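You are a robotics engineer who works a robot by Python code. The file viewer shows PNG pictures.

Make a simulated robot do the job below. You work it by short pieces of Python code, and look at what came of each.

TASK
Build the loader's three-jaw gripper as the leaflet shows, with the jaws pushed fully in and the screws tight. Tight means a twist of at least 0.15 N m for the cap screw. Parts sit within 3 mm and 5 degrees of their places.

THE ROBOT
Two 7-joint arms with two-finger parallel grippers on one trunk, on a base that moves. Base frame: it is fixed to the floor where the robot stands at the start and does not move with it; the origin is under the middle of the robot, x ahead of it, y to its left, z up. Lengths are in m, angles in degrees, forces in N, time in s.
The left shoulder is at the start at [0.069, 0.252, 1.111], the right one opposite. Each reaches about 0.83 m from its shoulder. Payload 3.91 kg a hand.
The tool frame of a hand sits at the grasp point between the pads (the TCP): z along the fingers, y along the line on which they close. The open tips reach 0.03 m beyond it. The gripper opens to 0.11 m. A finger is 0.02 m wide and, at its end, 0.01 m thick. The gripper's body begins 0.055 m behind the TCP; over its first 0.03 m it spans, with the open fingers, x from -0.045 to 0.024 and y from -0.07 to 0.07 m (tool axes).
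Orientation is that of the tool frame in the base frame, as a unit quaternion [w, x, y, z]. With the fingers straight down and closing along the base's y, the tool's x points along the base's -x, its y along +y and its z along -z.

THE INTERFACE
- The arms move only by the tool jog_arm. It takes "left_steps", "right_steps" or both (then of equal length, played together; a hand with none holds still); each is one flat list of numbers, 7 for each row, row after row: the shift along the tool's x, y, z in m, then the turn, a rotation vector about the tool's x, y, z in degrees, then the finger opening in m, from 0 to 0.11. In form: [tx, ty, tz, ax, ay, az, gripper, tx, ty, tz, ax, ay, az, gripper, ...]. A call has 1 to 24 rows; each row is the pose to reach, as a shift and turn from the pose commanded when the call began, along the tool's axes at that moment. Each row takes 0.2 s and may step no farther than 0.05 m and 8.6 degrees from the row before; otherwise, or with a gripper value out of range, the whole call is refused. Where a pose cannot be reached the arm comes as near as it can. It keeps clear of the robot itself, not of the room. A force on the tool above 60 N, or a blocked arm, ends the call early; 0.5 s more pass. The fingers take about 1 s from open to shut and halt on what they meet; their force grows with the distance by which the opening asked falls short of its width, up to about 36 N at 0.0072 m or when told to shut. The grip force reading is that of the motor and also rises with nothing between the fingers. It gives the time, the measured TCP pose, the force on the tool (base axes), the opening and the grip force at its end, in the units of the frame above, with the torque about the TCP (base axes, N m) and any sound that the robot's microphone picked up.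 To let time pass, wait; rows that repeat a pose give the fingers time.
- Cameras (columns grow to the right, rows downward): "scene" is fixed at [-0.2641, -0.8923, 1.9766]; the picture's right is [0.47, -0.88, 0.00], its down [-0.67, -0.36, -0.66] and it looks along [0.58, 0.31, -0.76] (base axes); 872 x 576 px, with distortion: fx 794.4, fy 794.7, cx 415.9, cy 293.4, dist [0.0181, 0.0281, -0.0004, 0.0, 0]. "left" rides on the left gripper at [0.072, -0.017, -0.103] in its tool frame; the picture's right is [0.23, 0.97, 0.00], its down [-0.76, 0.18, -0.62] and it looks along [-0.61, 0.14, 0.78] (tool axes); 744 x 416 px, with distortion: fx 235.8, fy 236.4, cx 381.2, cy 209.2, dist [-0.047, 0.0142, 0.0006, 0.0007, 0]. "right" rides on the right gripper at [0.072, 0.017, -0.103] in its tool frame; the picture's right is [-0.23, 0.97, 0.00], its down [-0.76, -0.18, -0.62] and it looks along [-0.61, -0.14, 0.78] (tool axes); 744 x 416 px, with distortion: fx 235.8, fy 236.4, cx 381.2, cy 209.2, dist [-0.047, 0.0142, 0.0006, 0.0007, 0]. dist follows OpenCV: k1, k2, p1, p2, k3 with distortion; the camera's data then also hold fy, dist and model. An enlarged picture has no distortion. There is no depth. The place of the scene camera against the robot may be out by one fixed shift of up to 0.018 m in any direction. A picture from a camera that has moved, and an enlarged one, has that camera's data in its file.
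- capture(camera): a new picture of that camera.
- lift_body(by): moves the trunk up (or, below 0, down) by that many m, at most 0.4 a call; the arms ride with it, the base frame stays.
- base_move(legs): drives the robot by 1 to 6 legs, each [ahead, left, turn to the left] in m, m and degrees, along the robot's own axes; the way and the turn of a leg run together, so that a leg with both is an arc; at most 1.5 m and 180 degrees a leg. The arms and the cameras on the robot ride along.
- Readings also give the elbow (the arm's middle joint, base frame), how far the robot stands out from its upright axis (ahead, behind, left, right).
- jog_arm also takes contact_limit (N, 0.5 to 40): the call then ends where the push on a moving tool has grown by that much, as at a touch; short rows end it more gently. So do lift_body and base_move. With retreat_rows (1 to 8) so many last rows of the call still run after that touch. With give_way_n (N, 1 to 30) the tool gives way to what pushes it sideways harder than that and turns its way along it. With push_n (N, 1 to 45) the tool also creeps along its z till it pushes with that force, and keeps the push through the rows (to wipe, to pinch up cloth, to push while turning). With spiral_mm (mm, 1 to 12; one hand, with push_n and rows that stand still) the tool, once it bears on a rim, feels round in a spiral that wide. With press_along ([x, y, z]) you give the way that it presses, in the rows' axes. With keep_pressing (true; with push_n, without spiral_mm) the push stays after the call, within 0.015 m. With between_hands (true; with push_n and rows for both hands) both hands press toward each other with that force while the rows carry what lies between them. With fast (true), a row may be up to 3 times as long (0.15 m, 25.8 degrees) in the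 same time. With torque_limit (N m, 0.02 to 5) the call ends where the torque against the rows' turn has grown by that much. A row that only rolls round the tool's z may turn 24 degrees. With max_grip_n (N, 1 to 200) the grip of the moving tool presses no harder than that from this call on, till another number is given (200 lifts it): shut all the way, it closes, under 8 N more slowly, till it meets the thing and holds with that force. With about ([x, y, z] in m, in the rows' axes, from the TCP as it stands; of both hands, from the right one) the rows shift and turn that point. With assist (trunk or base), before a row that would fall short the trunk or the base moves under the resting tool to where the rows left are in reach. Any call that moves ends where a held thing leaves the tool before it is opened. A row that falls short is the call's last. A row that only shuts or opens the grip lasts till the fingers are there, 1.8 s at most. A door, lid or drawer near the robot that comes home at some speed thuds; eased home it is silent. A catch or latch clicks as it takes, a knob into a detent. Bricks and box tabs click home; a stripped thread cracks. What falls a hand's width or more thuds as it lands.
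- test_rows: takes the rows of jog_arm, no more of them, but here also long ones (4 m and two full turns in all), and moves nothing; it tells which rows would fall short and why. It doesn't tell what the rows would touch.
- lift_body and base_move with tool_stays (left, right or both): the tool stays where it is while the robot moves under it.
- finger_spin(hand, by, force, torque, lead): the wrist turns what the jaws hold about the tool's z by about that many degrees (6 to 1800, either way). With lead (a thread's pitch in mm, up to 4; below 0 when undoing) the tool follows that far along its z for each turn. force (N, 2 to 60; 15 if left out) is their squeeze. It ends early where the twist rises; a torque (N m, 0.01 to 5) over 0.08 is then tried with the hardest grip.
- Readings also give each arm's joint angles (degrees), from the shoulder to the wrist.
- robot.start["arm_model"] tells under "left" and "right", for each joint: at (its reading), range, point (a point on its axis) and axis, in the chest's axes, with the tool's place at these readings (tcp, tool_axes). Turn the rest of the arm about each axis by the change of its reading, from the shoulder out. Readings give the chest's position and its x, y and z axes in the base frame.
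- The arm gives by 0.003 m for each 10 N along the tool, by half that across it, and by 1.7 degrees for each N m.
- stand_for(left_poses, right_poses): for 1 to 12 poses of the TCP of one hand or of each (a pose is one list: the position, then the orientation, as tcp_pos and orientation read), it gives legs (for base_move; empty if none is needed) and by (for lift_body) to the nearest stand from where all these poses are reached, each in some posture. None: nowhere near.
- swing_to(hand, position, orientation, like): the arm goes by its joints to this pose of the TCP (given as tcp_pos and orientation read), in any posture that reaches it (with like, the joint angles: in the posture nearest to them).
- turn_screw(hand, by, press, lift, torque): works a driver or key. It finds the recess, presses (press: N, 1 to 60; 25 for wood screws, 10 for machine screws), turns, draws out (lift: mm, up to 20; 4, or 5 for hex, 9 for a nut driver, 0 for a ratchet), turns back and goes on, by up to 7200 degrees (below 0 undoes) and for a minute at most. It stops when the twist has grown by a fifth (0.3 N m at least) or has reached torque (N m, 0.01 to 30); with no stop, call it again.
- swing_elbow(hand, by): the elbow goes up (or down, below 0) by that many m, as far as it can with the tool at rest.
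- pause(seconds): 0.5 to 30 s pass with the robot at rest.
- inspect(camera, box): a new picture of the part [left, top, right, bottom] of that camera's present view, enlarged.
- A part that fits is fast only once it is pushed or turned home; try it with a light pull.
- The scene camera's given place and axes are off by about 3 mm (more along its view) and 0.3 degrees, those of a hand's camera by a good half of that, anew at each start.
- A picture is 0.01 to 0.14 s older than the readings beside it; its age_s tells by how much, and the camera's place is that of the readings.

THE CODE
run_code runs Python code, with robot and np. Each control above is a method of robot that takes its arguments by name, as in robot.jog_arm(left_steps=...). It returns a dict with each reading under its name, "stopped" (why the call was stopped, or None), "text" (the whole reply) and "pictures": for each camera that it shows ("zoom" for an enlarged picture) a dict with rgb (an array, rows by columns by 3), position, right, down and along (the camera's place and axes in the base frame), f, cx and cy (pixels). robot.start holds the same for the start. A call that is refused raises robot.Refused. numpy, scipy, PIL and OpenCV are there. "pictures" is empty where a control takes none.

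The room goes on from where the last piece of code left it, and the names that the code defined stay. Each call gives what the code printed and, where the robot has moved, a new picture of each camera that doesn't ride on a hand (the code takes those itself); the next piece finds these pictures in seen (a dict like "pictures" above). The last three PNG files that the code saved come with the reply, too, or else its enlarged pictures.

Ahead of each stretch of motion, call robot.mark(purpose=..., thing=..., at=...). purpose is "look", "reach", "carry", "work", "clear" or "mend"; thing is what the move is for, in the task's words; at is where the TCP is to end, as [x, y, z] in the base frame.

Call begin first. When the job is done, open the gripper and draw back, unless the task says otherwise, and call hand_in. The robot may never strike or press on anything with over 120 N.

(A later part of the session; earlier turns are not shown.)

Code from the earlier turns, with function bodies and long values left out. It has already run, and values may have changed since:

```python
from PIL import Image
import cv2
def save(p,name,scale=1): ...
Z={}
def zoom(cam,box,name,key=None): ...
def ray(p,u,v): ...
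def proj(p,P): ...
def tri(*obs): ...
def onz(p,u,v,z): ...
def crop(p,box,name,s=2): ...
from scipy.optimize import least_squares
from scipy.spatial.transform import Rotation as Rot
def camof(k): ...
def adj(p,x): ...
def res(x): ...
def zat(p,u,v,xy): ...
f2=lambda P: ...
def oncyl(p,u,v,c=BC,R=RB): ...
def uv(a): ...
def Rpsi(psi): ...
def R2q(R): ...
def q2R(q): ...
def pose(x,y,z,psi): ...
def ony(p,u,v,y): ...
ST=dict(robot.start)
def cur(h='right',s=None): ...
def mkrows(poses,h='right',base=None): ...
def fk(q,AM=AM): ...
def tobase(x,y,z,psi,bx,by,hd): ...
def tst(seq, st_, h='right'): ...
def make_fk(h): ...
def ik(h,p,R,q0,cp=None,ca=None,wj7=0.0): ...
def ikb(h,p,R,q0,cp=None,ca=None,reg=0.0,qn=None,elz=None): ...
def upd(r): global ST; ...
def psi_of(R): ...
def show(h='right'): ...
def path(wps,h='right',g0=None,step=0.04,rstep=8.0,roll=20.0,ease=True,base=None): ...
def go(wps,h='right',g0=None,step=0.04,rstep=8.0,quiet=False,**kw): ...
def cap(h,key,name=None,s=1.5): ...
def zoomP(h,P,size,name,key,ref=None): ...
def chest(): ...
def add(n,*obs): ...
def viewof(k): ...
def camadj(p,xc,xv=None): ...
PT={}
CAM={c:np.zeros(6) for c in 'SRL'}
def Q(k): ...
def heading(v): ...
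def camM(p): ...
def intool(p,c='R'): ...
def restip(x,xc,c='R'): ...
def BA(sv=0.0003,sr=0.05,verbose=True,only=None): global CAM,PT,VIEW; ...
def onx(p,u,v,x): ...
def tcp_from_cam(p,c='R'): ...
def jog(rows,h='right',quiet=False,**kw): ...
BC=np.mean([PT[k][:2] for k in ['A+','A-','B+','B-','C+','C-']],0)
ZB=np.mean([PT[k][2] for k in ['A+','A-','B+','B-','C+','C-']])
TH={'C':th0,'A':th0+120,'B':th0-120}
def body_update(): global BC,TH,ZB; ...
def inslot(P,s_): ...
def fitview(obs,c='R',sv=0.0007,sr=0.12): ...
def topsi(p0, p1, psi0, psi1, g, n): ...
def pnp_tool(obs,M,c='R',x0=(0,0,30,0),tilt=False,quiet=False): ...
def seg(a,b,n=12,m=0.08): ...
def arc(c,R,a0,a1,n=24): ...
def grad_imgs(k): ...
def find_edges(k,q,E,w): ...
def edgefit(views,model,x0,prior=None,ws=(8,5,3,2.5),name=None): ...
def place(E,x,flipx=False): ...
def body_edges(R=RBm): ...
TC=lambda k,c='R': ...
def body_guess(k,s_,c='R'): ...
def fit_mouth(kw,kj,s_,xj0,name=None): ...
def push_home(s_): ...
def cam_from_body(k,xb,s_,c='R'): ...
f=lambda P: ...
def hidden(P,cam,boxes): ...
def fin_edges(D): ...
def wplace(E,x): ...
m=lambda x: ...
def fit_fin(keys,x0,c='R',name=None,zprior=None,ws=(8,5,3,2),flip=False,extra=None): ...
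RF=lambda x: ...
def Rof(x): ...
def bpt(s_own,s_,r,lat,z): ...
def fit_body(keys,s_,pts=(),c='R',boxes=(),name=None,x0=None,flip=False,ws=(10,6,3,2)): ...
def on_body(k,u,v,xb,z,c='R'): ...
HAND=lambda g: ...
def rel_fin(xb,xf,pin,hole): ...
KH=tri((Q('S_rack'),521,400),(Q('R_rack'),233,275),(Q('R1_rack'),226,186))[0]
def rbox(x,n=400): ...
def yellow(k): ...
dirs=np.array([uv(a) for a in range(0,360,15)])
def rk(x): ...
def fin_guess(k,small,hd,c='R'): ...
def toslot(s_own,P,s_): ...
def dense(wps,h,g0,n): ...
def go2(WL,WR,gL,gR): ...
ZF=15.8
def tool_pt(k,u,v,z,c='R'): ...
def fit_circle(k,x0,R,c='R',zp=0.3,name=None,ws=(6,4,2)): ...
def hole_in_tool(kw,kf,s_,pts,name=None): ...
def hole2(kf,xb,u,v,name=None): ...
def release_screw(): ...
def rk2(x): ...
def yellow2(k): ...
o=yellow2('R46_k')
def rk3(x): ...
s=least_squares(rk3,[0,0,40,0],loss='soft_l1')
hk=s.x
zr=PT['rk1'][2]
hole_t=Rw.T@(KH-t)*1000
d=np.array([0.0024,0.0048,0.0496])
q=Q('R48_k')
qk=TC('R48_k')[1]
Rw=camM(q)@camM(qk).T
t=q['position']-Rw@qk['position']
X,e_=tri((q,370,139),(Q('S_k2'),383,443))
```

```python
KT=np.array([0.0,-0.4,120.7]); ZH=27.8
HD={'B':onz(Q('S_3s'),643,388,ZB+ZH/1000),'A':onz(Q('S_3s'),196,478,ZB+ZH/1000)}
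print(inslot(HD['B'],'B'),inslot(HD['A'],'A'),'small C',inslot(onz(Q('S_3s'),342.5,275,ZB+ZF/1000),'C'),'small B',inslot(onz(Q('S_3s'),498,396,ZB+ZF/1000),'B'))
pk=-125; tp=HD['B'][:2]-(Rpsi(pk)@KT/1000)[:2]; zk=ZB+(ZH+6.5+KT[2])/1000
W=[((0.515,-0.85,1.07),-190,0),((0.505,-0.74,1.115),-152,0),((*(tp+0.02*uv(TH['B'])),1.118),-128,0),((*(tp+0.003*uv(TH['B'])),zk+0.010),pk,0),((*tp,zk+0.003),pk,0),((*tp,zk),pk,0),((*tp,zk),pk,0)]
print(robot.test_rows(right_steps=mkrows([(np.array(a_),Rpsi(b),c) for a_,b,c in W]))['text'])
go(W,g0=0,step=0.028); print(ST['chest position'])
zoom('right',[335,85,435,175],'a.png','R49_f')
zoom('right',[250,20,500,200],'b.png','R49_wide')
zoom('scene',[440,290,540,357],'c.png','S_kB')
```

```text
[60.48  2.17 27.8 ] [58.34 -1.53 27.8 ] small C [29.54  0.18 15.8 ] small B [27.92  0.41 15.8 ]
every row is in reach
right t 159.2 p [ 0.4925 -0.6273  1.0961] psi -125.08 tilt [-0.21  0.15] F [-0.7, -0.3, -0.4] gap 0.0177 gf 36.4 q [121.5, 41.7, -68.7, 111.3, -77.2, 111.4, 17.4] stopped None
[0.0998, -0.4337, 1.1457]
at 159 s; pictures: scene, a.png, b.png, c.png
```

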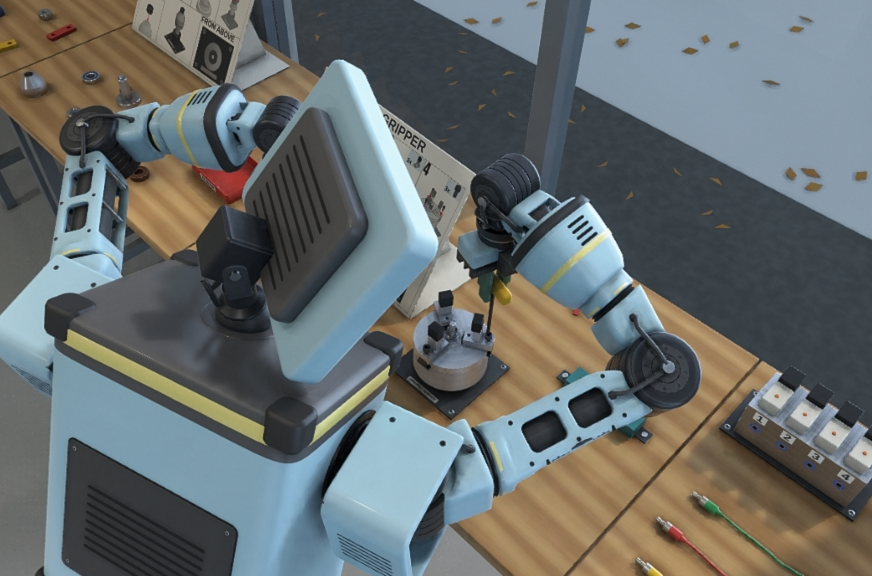

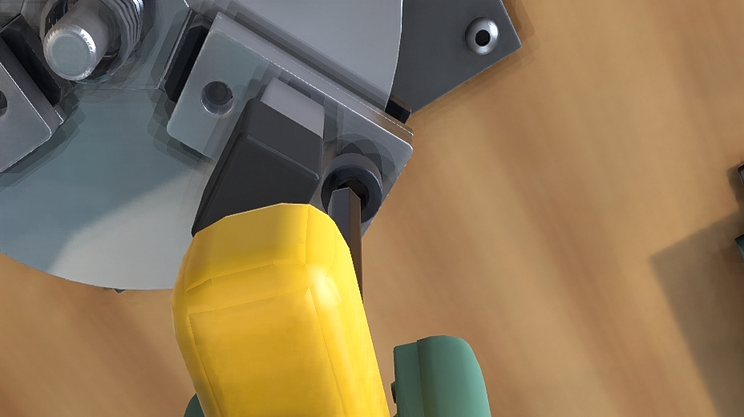

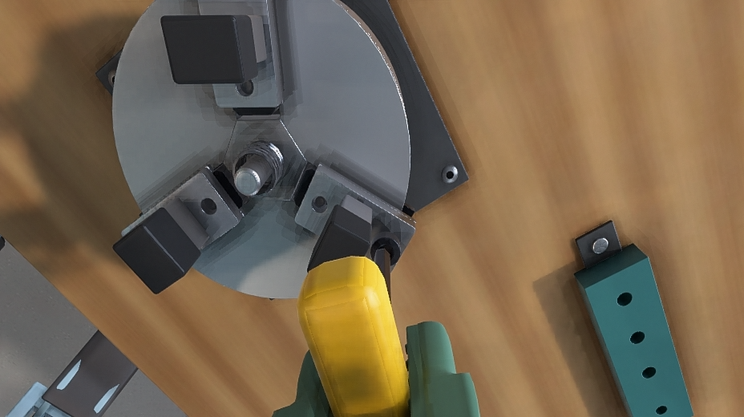

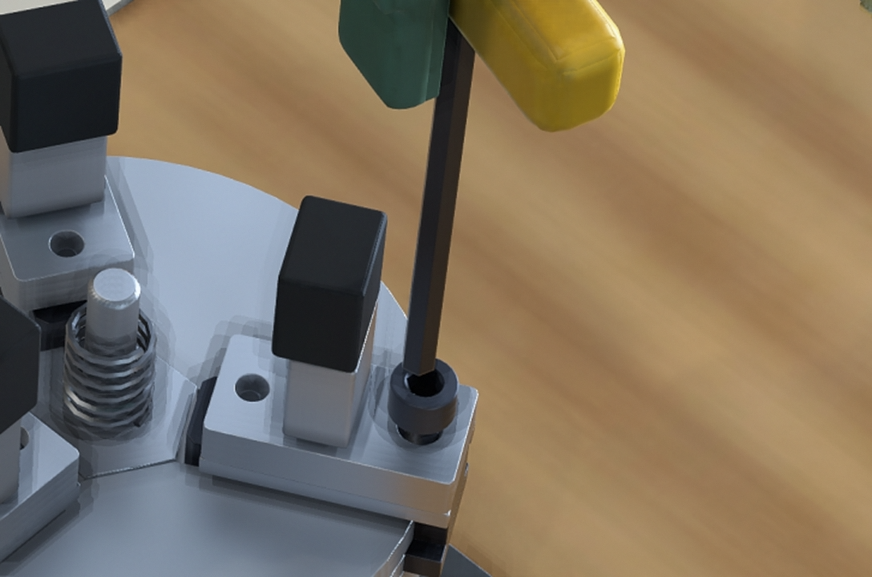

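```python
def fit_body_any(kw,kf,smalls,c='R',name=None):
    """body pose in the tool frame, model -x along slot B, from the rim and the fingers' small holes"""
    pts=[(kw,u,v,bpt('B',s_,r_,l_,ZF)) for s_,(u,v,r_,l_) in smalls.items()]
    x0=np.r_[body_guess(kw,'B',c),0,0]
    return fit_body([kw,kf],'B',pts,c,boxes=HAND(20)+[((-41,-10,-12),(41,10,14))],x0=x0,ws=(8,5,3,2),name=name)
xb=fit_body_any('R49_wide','R49_f',{'B':(320,204,27.9,0.3),'C':(246.5,86.5,29.4,0.0),'A':(208,206,27.4,0.2)})
q,t,Rw=cam_from_body('R49_f',xb,'B'); qs=Q('S_kB')
Hd,e1=tri((q,352,191),(qs,425,382.5)); Tp,e2=tri((q,346,203),(qs,420,366))
print(inslot(Hd,'B'),e1,inslot(Tp,'B'),e2,'tip in tool',Rw.T@(Tp-t)*1000,'head-tip in tool',Rw.T@(Hd-Tp)*1000, 'with KT',Rw.T@(Hd-t)*1000-KT)
print('hole B',inslot(BC.tolist()+[0],'B'))
```

```text
fit [ 42.08 -43.31 155.3  -47.72   3.12  -2.45] n 149 med|r| 0.22
  pts res [  0.2  -8.1   0.2 -11.7   0.2  -7.5]
[61.13 -2.25 31.88] [np.float64(0.0), np.float64(0.0)] [60.14 -3.52 38.15] [np.float64(0.2), np.float64(0.2)] tip in tool [  1.3283   0.047  116.0093] head-tip in tool [-0.0983  1.392   6.3186] with KT [1.23  1.839 1.628]
hole B [   0.      0.   -940.32]
at 159 s; pictures: none, as the robot has not moved
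```

```python
def fit_body_any(kw,kf,smalls,c='R',name=None):
    pts=[(kw,u,v,bpt('B',s_,r_,l_,ZF)) for s_,(u,v,r_,l_) in smalls.items()]
    g=body_guess(kw,'B',c)
    s=least_squares(lambda x:np.r_[np.ravel([proj(TC(k,c)[1],place(np.array([[*P,1,0,0]]),x)[0,:3])[0]-[u,v] for k,u,v,P in pts]),(x[2]-g[2])*2,(x[3]-g[3])*3],g)
    return fit_body([kw,kf],'B',pts,c,boxes=HAND(20)+[((-41,-10,-12),(41,10,14))],x0=np.r_[s.x,0,0],ws=(4,3,2),name=name)
xb=fit_body_any('R49_wide','R49_f',{'B':(320,204,27.9,0.3),'C':(246.5,86.5,29.4,0.0),'A':(208,206,27.4,0.2)},name='a.png')
q,t,Rw=cam_from_body('R49_f',xb,'B')
Hd,e1=tri((q,352,191),(qs,425,382.5)); Tp,e2=tri((q,346,203),(qs,420,366))
print(inslot(Hd,'B'),e1,inslot(Tp,'B'),e2,'tip in tool',Rw.T@(Tp-t)*1000,'head-tip in tool',Rw.T@(Hd-Tp)*1000, 'with KT',Rw.T@(Hd-t)*1000-KT)
```

```text
fit [ 40.28 -43.96 154.75 -47.08  -0.02   0.59] n 152 med|r| 0.10
  pts res [-0.5  0.1 -0.2 -1.6  0.6 -1. ]
[60.61  0.93 27.78] [np.float64(0.1), np.float64(0.1)] [59.56 -0.09 33.74] [np.float64(0.0), np.float64(0.0)] tip in tool [ -0.6623  -0.2831 121.5565] head-tip in tool [0.086  1.4425 5.9629] with KT [-0.5763  1.5594  6.8193]
at 159 s; pictures: a.png
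```

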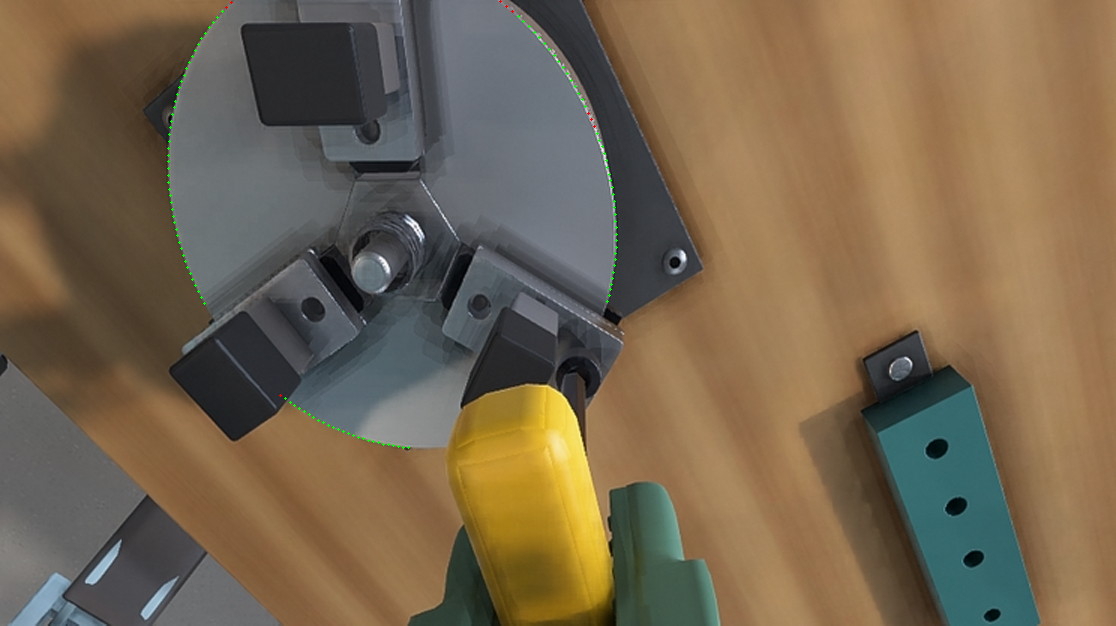

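```python
robot.mark(purpose='work',thing='tighten the right-hand cap screw',at=[*HD['B'][:2],1.08])
jog([[0,0.0013,0.001,0,0,0,0]],quiet=True)
r=upd(robot.turn_screw(hand='right',by=1800,press=10,lift=5,torque=0.3)); print(r['text'])
zoom('scene',[440,290,540,357],'c.png','S_kB2')
```

```text
t: 222.8
left_tcp_pos: [0.4883, -0.2714, 1.069]
left_orientation: [0.0, 0.996, 0.088, 0.0]
left_wrist_force: [-1.3, 0.0, -0.1]
left_wrist_torque: [-0.03, 0.01, -0.01]
left_finger_gap: 0.0602
left_finger_force: 0.0
left_joint angles: [127.0, 41.1, -79.2, 114.3, 104.2, -102.4, -93.9]
left_elbow: [0.3867, 0.0096, 1.1853]
right_tcp_pos: [0.4933, -0.6309, 1.0922]
right_orientation: [0.004, 0.852, -0.524, 0.002]
right_wrist_force: [-1.3, -0.4, -1.0]
right_wrist_torque: [-0.03, -0.03, 0.0]
right_finger_gap: 0.0171
right_finger_force: 36.2
right_joint angles: [133.3, 44.2, -83.4, 111.7, -72.4, 102.5, 132.8]
right_elbow: [0.3622, -0.8975, 1.2103]
trunk travel left (down, up): [-0.397, 0.117]
robot x, y, heading: [0.0555, -0.4334, -0.5]
stands out: [0.529, 0.292, 0.517, 0.529]
chest position: [0.1003, -0.4343, 1.1422]
chest axes: [[0.8902, -0.007, -0.4555], [0.0078, 1.0, 0.0], [0.4555, -0.0036, 0.8902]]
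turned: 776.0
at 223 s; pictures: scene, c.png
```

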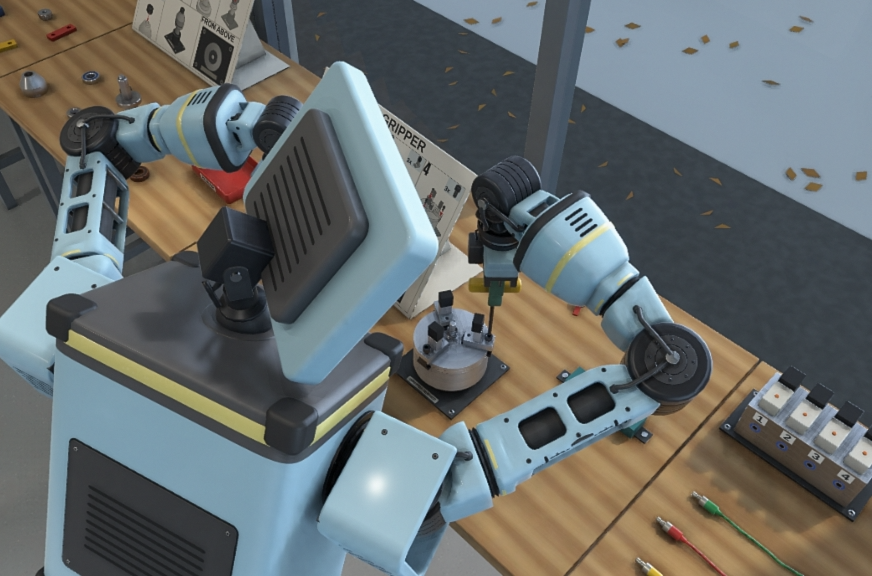

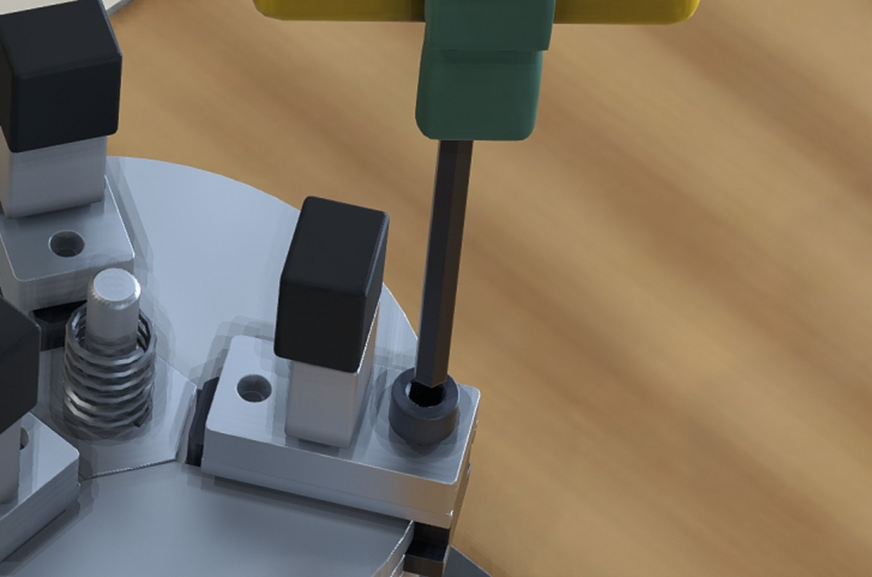

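```python
show(); print({k:v for k,v in r.items() if k not in ('text','pictures') and not k.startswith(('left','right'))})
zoom('right',[335,85,435,175],'a.png','R50_f')
zoom('right',[230,60,480,240],'b.png','R50_wide')
```

```text
right t 222.8 p [ 0.4933 -0.6309  1.0922] psi 116.82 tilt [-0.51  0.04] F [-1.3, -0.4, -1.0] gap 0.0171 gf 36.2 q [133.3, 44.2, -83.4, 111.7, -72.4, 102.5, 132.8] stopped None
{'stopped': None, 't': 222.8, 'trunk travel left (down, up)': [-0.397, 0.117], 'robot x, y, heading': [0.0555, -0.4334, -0.5], 'stands out': [0.529, 0.292, 0.517, 0.529], 'chest position': [0.1003, -0.4343, 1.1422], 'chest axes': [[0.8902, -0.007, -0.4555], [0.0078, 1.0, 0.0], [0.4555, -0.0036, 0.8902]], 'turned': 776.0}
at 223 s; pictures: a.png, b.png
```

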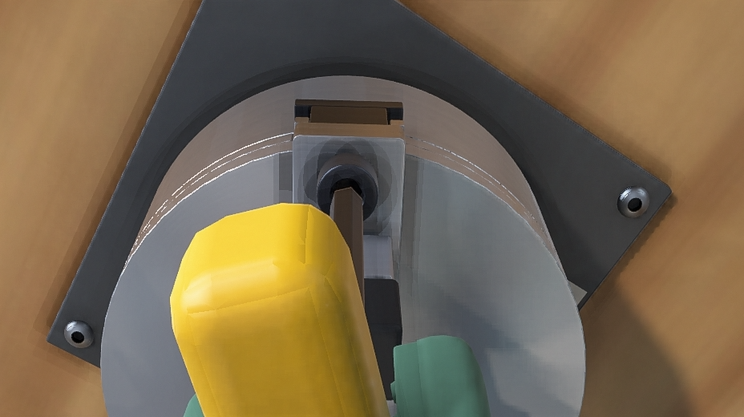

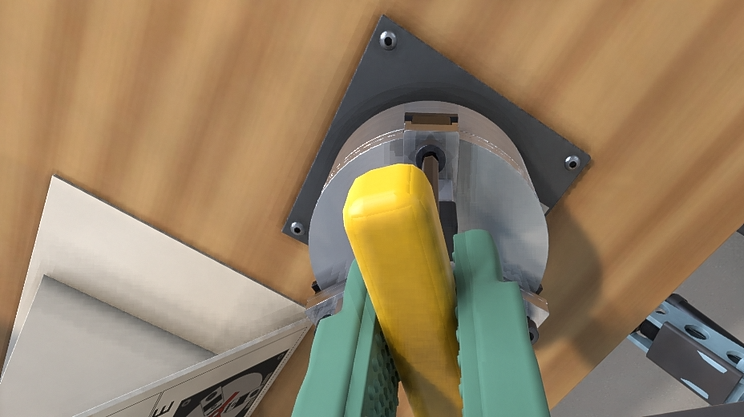

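```python
def view_pose(k,c='R'):
    q=Q(k); qk=TC(k,c)[1]; Rw=camM(q)@camM(qk).T; return q,q['position']-Rw@qk['position'],Rw
VIEW['R50']=fitview([('R50_wide',388,41,PT['psFR']),('R50_f',77.5,336,PT['psFL']),('R50_f',633,204,PT['psNR'])],sv=0.001)
q,t,Rw=view_pose('R50_f'); qs=Q('S_kB2')
Hd,e1=tri((q,347,190),(qs,426,393)); Tp,e2=tri((q,348,203),(qs,430.5,377))
print(inslot(Hd,'B'),e1,inslot(Tp,'B'),e2,'tip in tool',Rw.T@(Tp-t)*1000,'head-tip in tool',Rw.T@(Hd-Tp)*1000,'tilt',np.degrees(Rot.from_matrix(Rw@Rpsi(psi_of(Rw)).T).as_rotvec()))
```

```text
view [ 0.45  0.7  -0.58 -0.06  0.09 -0.1 ] res [-0.6 -0.9  0.3  1.   0.1 -0.2]
[61.74 -0.34 26.06] [np.float64(0.5), np.float64(0.5)] [61.72 -0.76 32.1 ] [np.float64(0.2), np.float64(0.2)] tip in tool [ -0.1778   0.3298 120.2586] head-tip in tool [ 0.0993 -0.4222  6.0363] tilt [-0.294   0.0361 -0.0004]
at 223 s; pictures: none, as the robot has not moved
```

```python
r=upd(robot.turn_screw(hand='right',by=1080,press=10,lift=5,torque=0.3)); show(); print(r['text'][r['text'].find('chest axes'):])
zoom('scene',[440,290,540,357],'c.png','S_kB3')
zoom('right',[335,85,435,175],'a.png','R51_f')
```

```text
right t 263.5 p [ 0.4917 -0.6309  1.0798] psi -69.80 tilt [ 0.44 -0.17] F [1.1, 0.4, -0.6] gap 0.0175 gf 35.2 q [132.8, 45.2, -84.4, 113.1, -73.1, 100.3, -40.7] stopped the twist has grown
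chest axes: [[0.8894, -0.007, -0.457], [0.0078, 1.0, 0.0], [0.457, -0.0036, 0.8895]]
turned: 795.0
stopped: the twist has grown
at 263 s; pictures: scene, c.png, a.png
```

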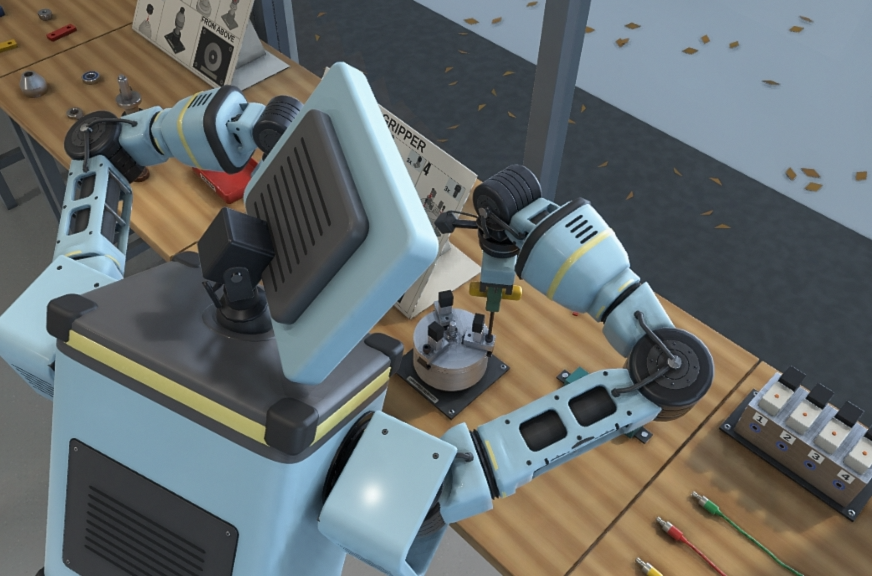

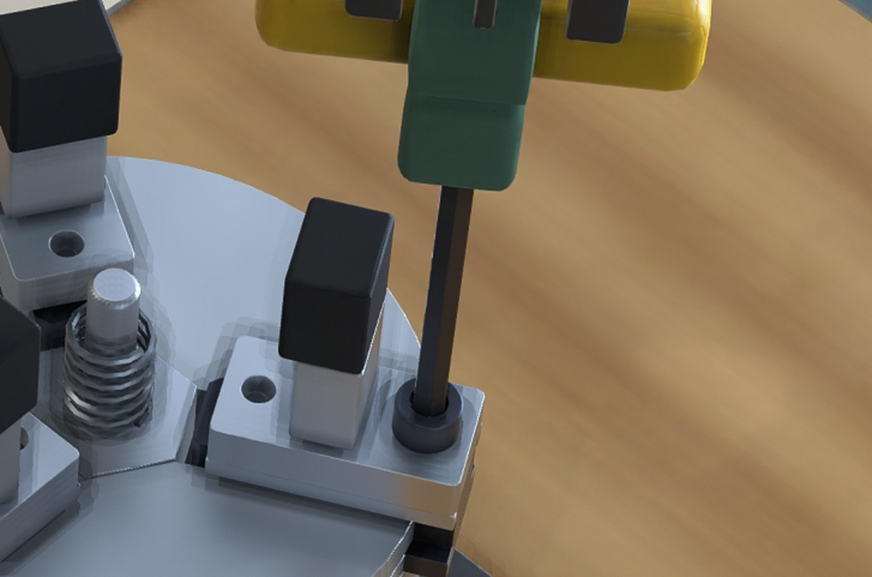

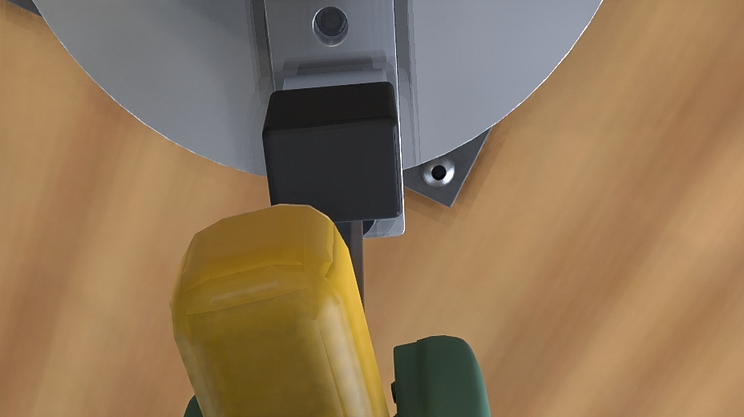

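```python
print(ST['right_wrist_torque'],ST['right_wrist_force'])
qs=Q('S_kB3'); sm=onz(qs,259,389,ZB+ZF/1000); print('small',inslot(sm,'B'))
bigw=sm[:2]+0.033*uv(TH['B']); print('head top over the body',inslot(zat(qs,429,403,bigw),'B'))
qs=Q('S_kB'); sm0=onz(qs,253,387,ZB+ZF/1000); print('before',inslot(sm0,'B'),inslot(zat(qs,425,382.5,sm0[:2]+0.033*uv(TH['B'])),'B'))
crop(Z['S_kB3'],(340,330,520,500),'a.png',4)
```

```text
[0.02, -0.02, 0.04] [1.1, 0.4, -0.6]
small [29.34  0.28 15.8 ]
head top over the body [62.06  0.24 22.81]
before [28.12  0.44 15.8 ] [60.81  0.41 28.51]
at 263 s; pictures: a.png
```

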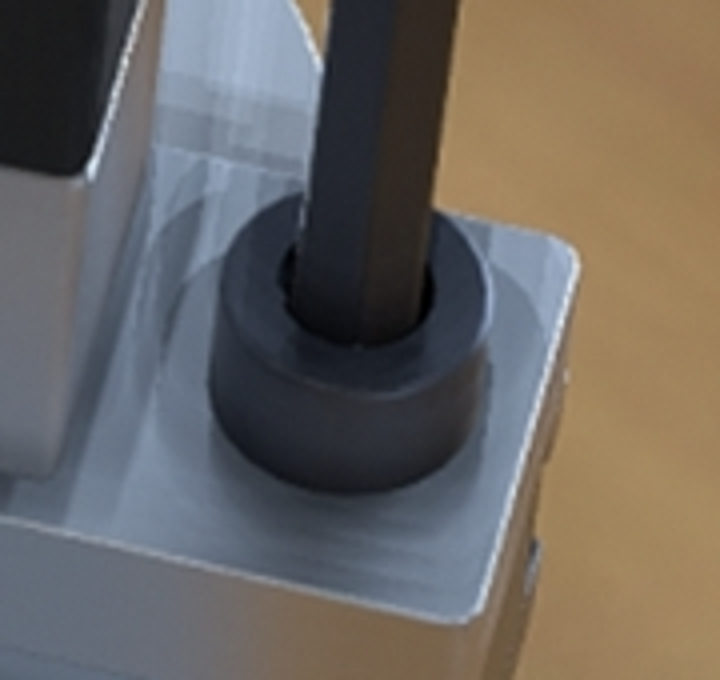

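```python
KT=np.array([-0.2,-0.1,120.8]); ZH=28.4; zk=ZB+(ZH+6+KT[2])/1000
pk=-110; HD['C']=np.r_[BC+0.0624*uv(TH['C']),ZB+ZH/1000]; tp=HD['C'][:2]-(Rpsi(pk)@KT/1000)[:2]
robot.mark(purpose='carry',thing='hex key to the far cap screw',at=[*tp,zk])
p0,R0=cur()
W=[((p0[0],p0[1],p0[2]+0.005),R0,0),((p0[0],p0[1],p0[2]+0.016),R0,0),((*(BC+0.072*uv(-66)),zk+0.009),-76,0),((*(BC+0.075*uv(-40)),zk+0.01),-86,0),((*(BC+0.075*uv(-8)),zk+0.01),-96,0),((*(BC+0.074*uv(22)),zk+0.009),-106,0),((*(BC+0.066*uv(39)),zk+0.006),pk,0),((*tp,zk+0.002),pk,0),((*tp,zk),pk,0),((*tp,zk),pk,0)]
print(robot.test_rows(right_steps=mkrows([(np.array(a_),Rpsi(b) if np.ndim(b)==0 else b,c) for a_,b,c in W]))['text'])
go(W,g0=0,step=0.022); print(ST['chest position'])
zoom('right',[335,85,435,175],'a.png','R52_f')
zoom('right',[230,60,480,240],'b.png','R52_wide')
p=cap('left','L12'); zoomP('left',[*(BC+0.06*uv(TH['C'])),0.967],70,'c.png','L12_h',p)
```

```text
every row is in reach
right t 266.3 p [ 0.5265 -0.5264  1.0942] psi -109.70 tilt [-0.04  0.25] F [0.0, -0.4, -0.5] gap 0.0175 gf 36.1 q [136.7, 25.9, -88.0, 97.6, -71.1, 98.0, 2.6] stopped None
[0.1014, -0.4341, 1.1392]
at 266 s; pictures: scene, a.png, b.png, c.png
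```

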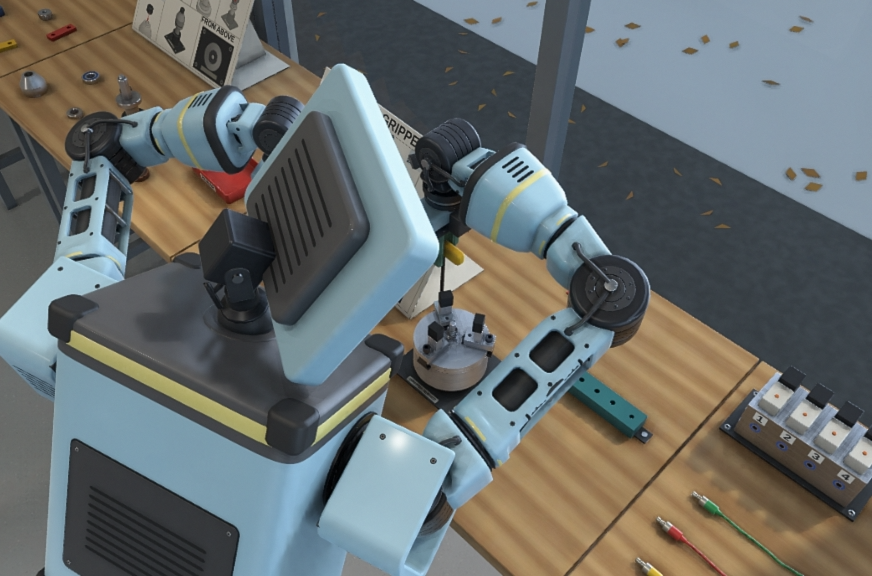

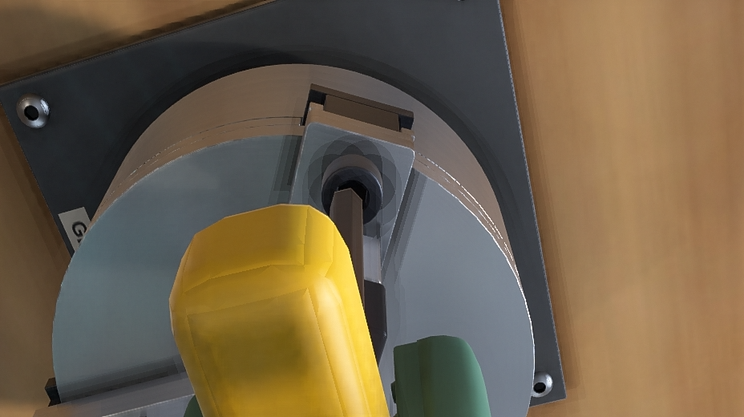

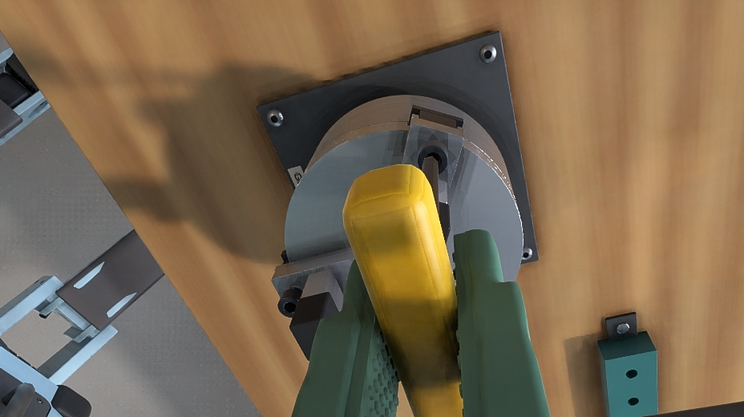

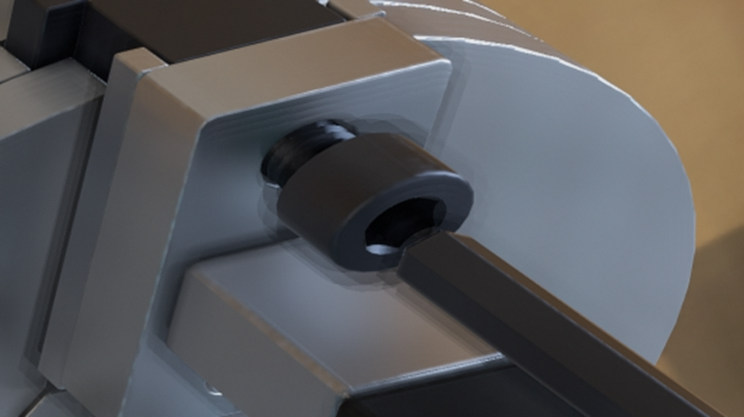

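```python
def key_offset(kr,hr,q2,h2,t2,tr=(348,203)):
    q=camadj(Z[kr],CAM['R']); qk=TC(kr)[1]; Rw=camM(q)@camM(qk).T
    Hd,e1=tri((q,*hr),(q2,*h2)); Tp,e2=tri((q,*tr),(q2,*t2)); d=Rw.T@(Hd-Tp)*1000
    print('head-tip in tool',d,e1,e2,'tilt',np.round(np.degrees(Rot.from_matrix(Rw@Rpsi(psi_of(Rw)).T).as_rotvec())[:2],2)); return d
d=key_offset('R52_f',(351,192),camadj(Z['L12_h'],CAM['L']),(405,223),(432,252))
if np.hypot(*d[:2])<3 and 3<d[2]<10:
    robot.mark(purpose='work',thing='tighten the far cap screw',at=[*HD['C'][:2],1.08])
    if np.hypot(*d[:2])>0.8: jog([[d[0]/1000,d[1]/1000,0,0,0,0,0]],quiet=True)
    r=upd(robot.turn_screw(hand='right',by=2160,press=10,lift=5,torque=0.3)); show(); print(r['text'][r['text'].find('chest axes'):])
    zoom('right',[335,85,435,175],'a.png','R53_f')
    p=cap('left','L13'); zoomP('left',[*(BC+0.06*uv(TH['C'])),0.967],70,'c.png','L13_h',p)
```

```text
head-tip in tool [0.6279 0.6702 4.1143] [np.float64(0.1), np.float64(0.1)] [np.float64(0.2), np.float64(0.2)] tilt [-0.25  0.31]
right t 329.8 p [ 0.5239 -0.5218  1.0909] psi -130.56 tilt [-0.67 -0.18] F [-0.3, 0.4, 0.2] gap 0.0174 gf 36.6 q [130.5, 25.0, -81.1, 98.5, -76.1, 102.9, 26.0] stopped the bit has found no recess
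chest axes: [[0.8886, -0.0069, -0.4587], [0.0078, 1.0, 0.0], [0.4587, -0.0036, 0.8886]]
turned: 0.0
stopped: the bit has found no recess
at 330 s; pictures: scene, a.png, c.png
```

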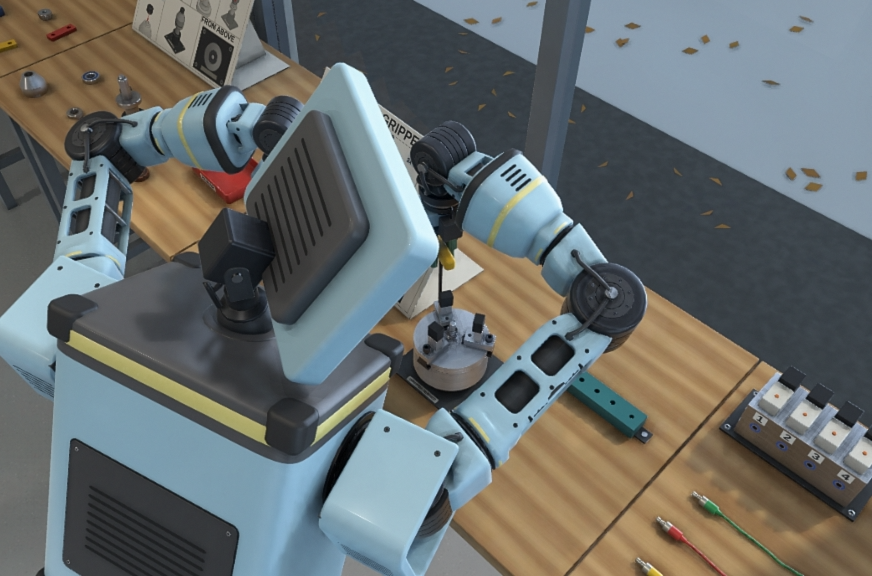

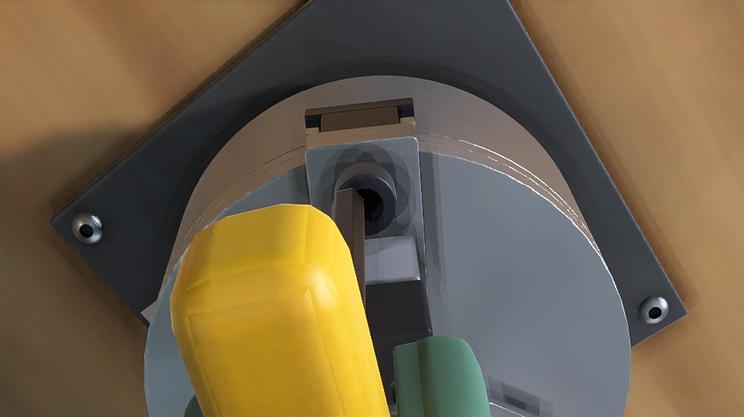

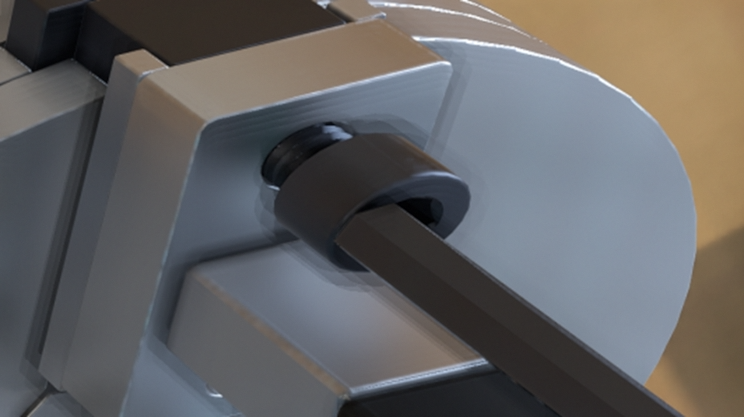

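```python
d=key_offset('R53_f',(368,203),camadj(Z['L13_h'],CAM['L']),(402,224),(366,230),tr=(349,203))
robot.mark(purpose='mend',thing='re-centre the hex key over the far cap screw',at=[*HD['C'][:2],1.096])
p0,R0=cur(); q=camadj(Z['R53_f'],CAM['R']); Rw=camM(q)@camM(TC('R53_f')[1]).T
Rm=Rot.from_matrix([R0,Rw]).mean().as_matrix(); rv=np.degrees(Rot.from_matrix(Rm.T@Rpsi(psi_of(Rm))).as_rotvec()); print(rv)
up=(d[2]-6)/1000
r=jog([[0,0,-0.004,0,0,0,0],[d[0]/1000,d[1]/1000,up-0.001,rv[0],rv[1],0,0],[d[0]/1000,d[1]/1000,up,rv[0],rv[1],0,0],[d[0]/1000,d[1]/1000,up,rv[0],rv[1],0,0]],about=[float(v) for v in KT/1000])
zoom('right',[335,85,435,175],'a.png','R54_f')
zoom('right',[365,112,400,142],'b.png','R54_z')
p=cap('left','L14'); zoomP('left',[*(BC+0.06*uv(TH['C'])),0.967],70,'c.png','L14_h',p)
```

```text
head-tip in tool [-1.1265  3.6796  0.4497] [np.float64(0.2), np.float64(0.2)] [np.float64(0.1), np.float64(0.1)] tilt [-0.7  -0.11]
[0.5569 0.4273 0.0021]
right t 330.8 p [ 0.5246 -0.5278  1.0956] psi -130.46 tilt [ 0.15 -0.06] F [0.1, 0.4, -0.9] gap 0.0174 gf 36.5 q [132.3, 26.2, -83.5, 98.2, -74.2, 100.8, 24.4] stopped None
at 331 s; pictures: scene, a.png, b.png, c.png
```

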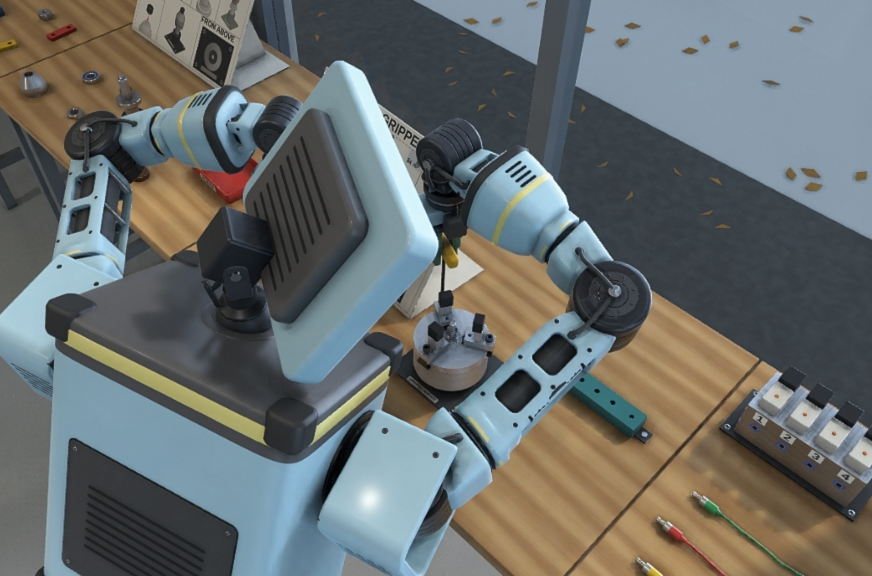

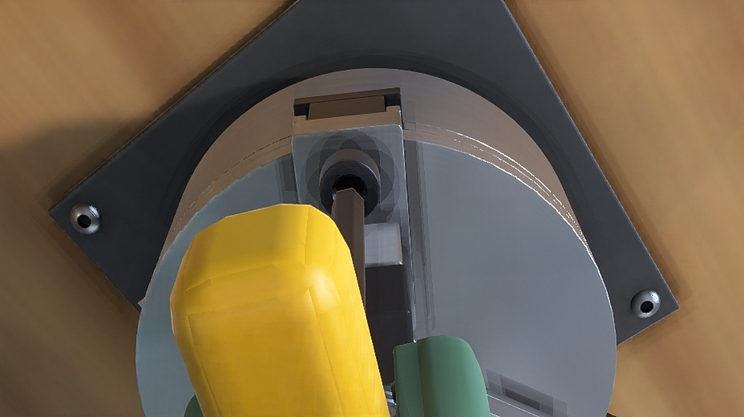

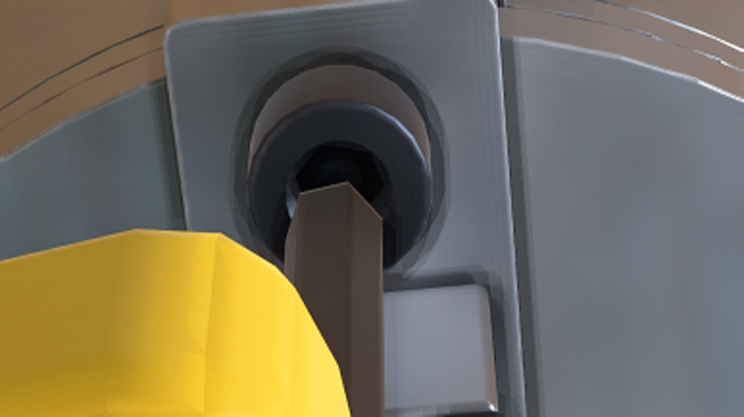

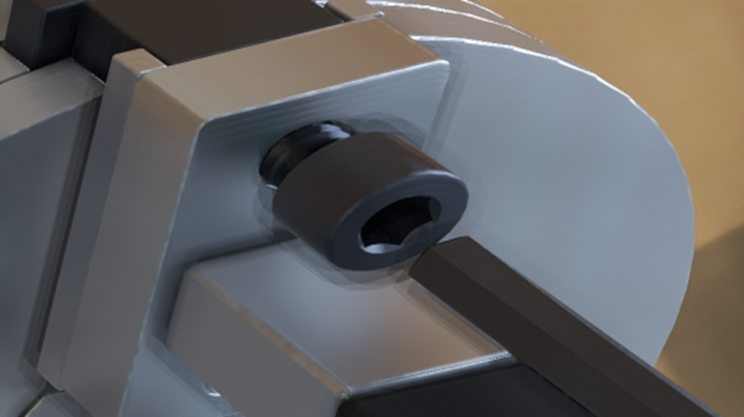

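```python
d=key_offset('R54_z',(339,187),camadj(Z['L14_h'],CAM['L']),(400,223),(441,260),tr=(335,231))
zt_=KT[2]; c1=tool_pt('R54_z',335,231,zt_); c2=tool_pt('R54_z',339,187,zt_+d[2]); print(c1,c2)
for u,v in [(300,193),(349,181),(383,219)]: P=tool_pt('R54_z',u,v,zt_)-c1; print('key',np.round(heading(P)%60,1),np.round(np.linalg.norm(P),2))
for u,v in [(319,146),(370,151),(386,190),(289,182)]: P=tool_pt('R54_z',u,v,zt_+d[2])-c2; print('socket',np.round(heading(P)%60,1),np.round(np.linalg.norm(P),2))
im=np.asarray(Z['R54_z']['rgb']).astype(float); Image.fromarray((255*(im/255)**0.5).astype(np.uint8)).crop((230,80,450,290)).resize((880,840),Image.BICUBIC).save('a.png')
```

```text
head-tip in tool [0.7772 0.3364 5.8163] [np.float64(0.4), np.float64(0.4)] [np.float64(0.6), np.float64(0.6)] tilt [-0.   0.1]
[ -0.6969   0.1711 120.8   ] [  0.2712   0.6587 126.6163]
key 30.6 3.55
key 28.8 3.58
key 29.0 3.42
socket 47.1 3.17
socket 54.0 3.32
socket 46.7 3.32
socket 48.7 3.54
at 331 s; pictures: a.png
```

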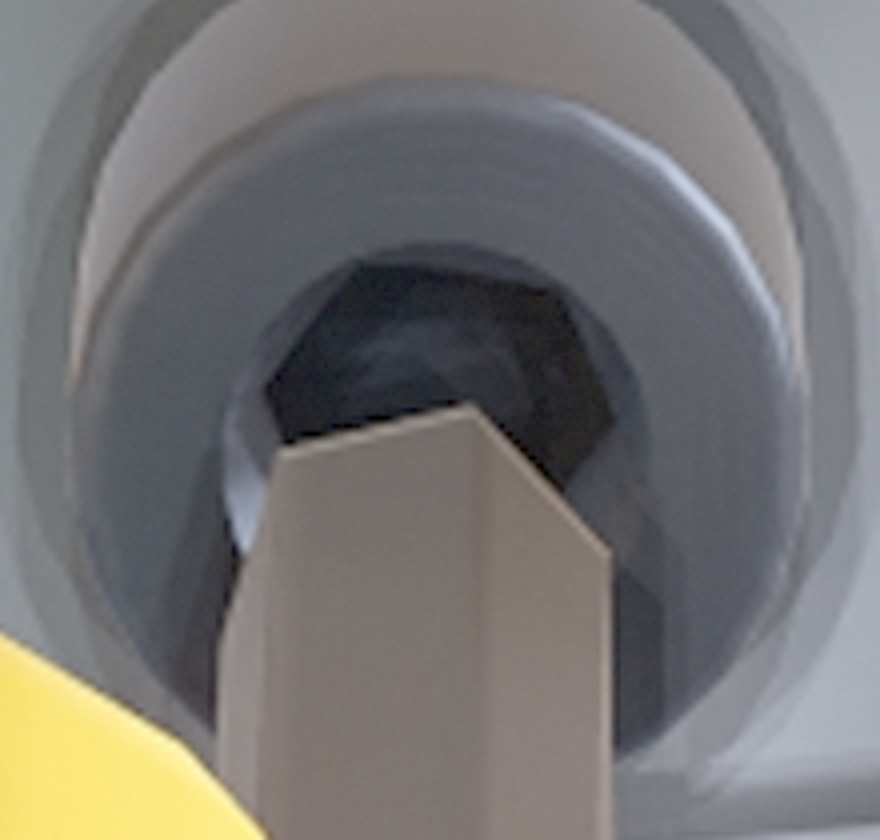

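```python
robot.mark(purpose='work',thing='tighten the far cap screw',at=[*HD['C'][:2],1.08])
tipv=[-0.0005,0.0,0.1208]
jog([[0.00085,0.0004,0,0,0,a_,0] for a_ in (7,14,19.5,19.5)],about=tipv,quiet=True)
r=upd(robot.turn_screw(hand='right',by=2160,press=10,lift=5,torque=0.3)); show(); print(r['text'][r['text'].find('chest axes'):])
zoom('right',[335,85,435,175],'a.png','R55_f')
zoom('right',[365,112,400,142],'b.png','R55_z')
p=cap('left','L15'); zoomP('left',[*(BC+0.06*uv(TH['C'])),0.967],70,'c.png','L15_h',p)
```

```text
right t 379.4 p [ 0.5258 -0.5287  1.0881] psi 100.62 tilt [-0.4  -0.12] F [0.6, -0.7, -0.2] gap 0.0174 gf 36.2 q [142.6, 26.1, -99.1, 99.1, -66.9, 89.6, 149.7] stopped the bit has found no recess
chest axes: [[0.8939, -0.007, -0.4482], [0.0078, 1.0, 0.0], [0.4481, -0.0035, 0.894]]
turned: 394.0
stopped: the bit has found no recess
at 379 s; pictures: scene, a.png, b.png, c.png
```

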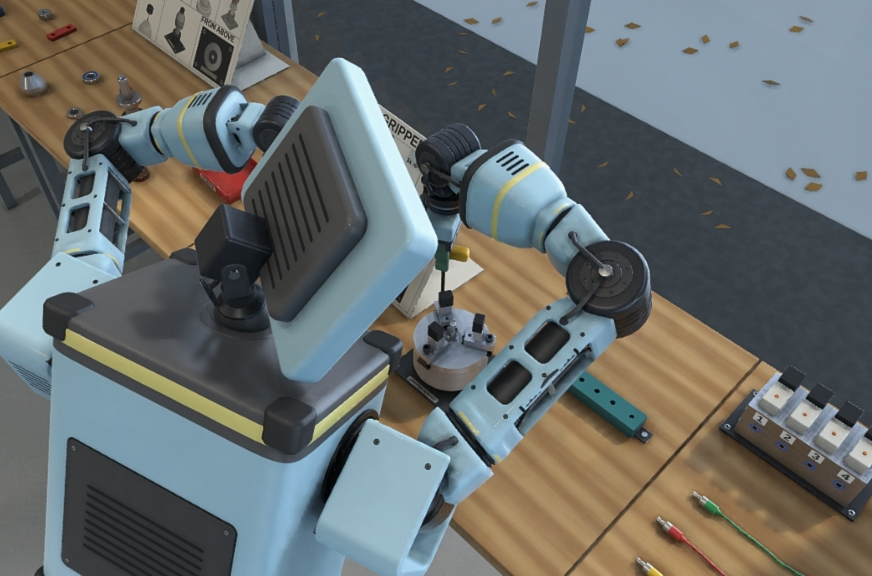

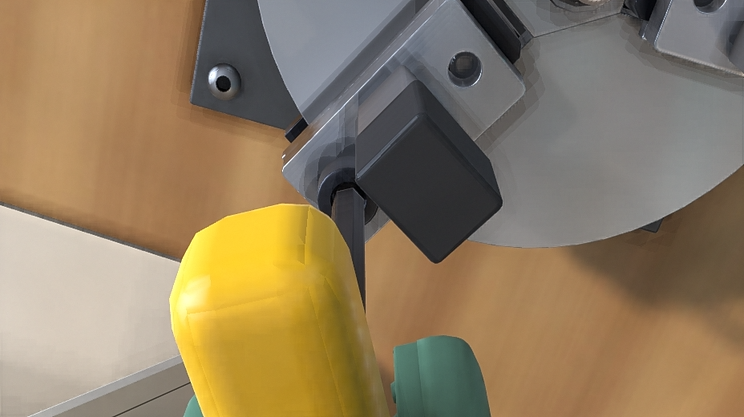

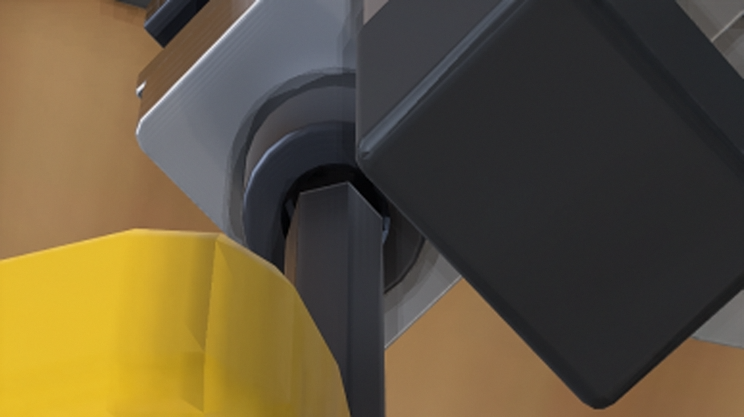

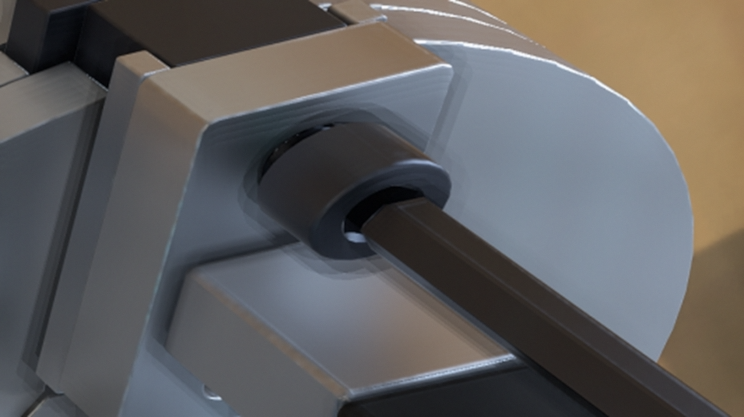

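```python
d=key_offset('R55_z',(335,207),camadj(Z['L15_h'],CAM['L']),(382,213),(395,220),tr=(335,231))
p0,R0=cur(); q=camadj(Z['R55_f'],CAM['R']); Rw=camM(q)@camM(TC('R55_f')[1]).T
Rm=Rot.from_matrix([R0,Rw]).mean().as_matrix(); rv=np.degrees(Rot.from_matrix(Rm.T@Rpsi(psi_of(Rm))).as_rotvec()); print(rv)
up=(d[2]-5.5)/1000
# lift, and wind the wrist back by two flats on the way so that the next stroke has room
rows=[[d[0]/1000,d[1]/1000,up,0,0,0,0]]+[[d[0]/1000,d[1]/1000,up,0,0,-a_,0] for a_ in (8,16,24,32,40,48,56,64,72,80,88,96,104,112,120,120)]
robot.mark(purpose='mend',thing='re-centre the hex key over the far cap screw',at=[*HD['C'][:2],1.093])
r=jog(rows,about=tipv)
zoom('right',[365,112,400,142],'b.png','R56_z')
p=cap('left','L16'); zoomP('left',[*(BC+0.06*uv(TH['C'])),0.967],70,'c.png','L16_h',p)
```

```text
head-tip in tool [0.8327 0.3154 2.1805] [np.float64(0.6), np.float64(0.6)] [np.float64(0.7), np.float64(0.7)] tilt [-0.44 -0.1 ]
[-0.0293 -0.4286  0.0001]
right t 383.0 p [ 0.5252 -0.5293  1.0914] psi -139.04 tilt [-0.36 -0.01] F [1.5, 0.9, -0.4] gap 0.0174 gf 36.0 q [132.4, 26.4, -85.6, 98.6, -74.3, 99.4, 32.6] stopped None
at 383 s; pictures: scene, b.png, c.png
```

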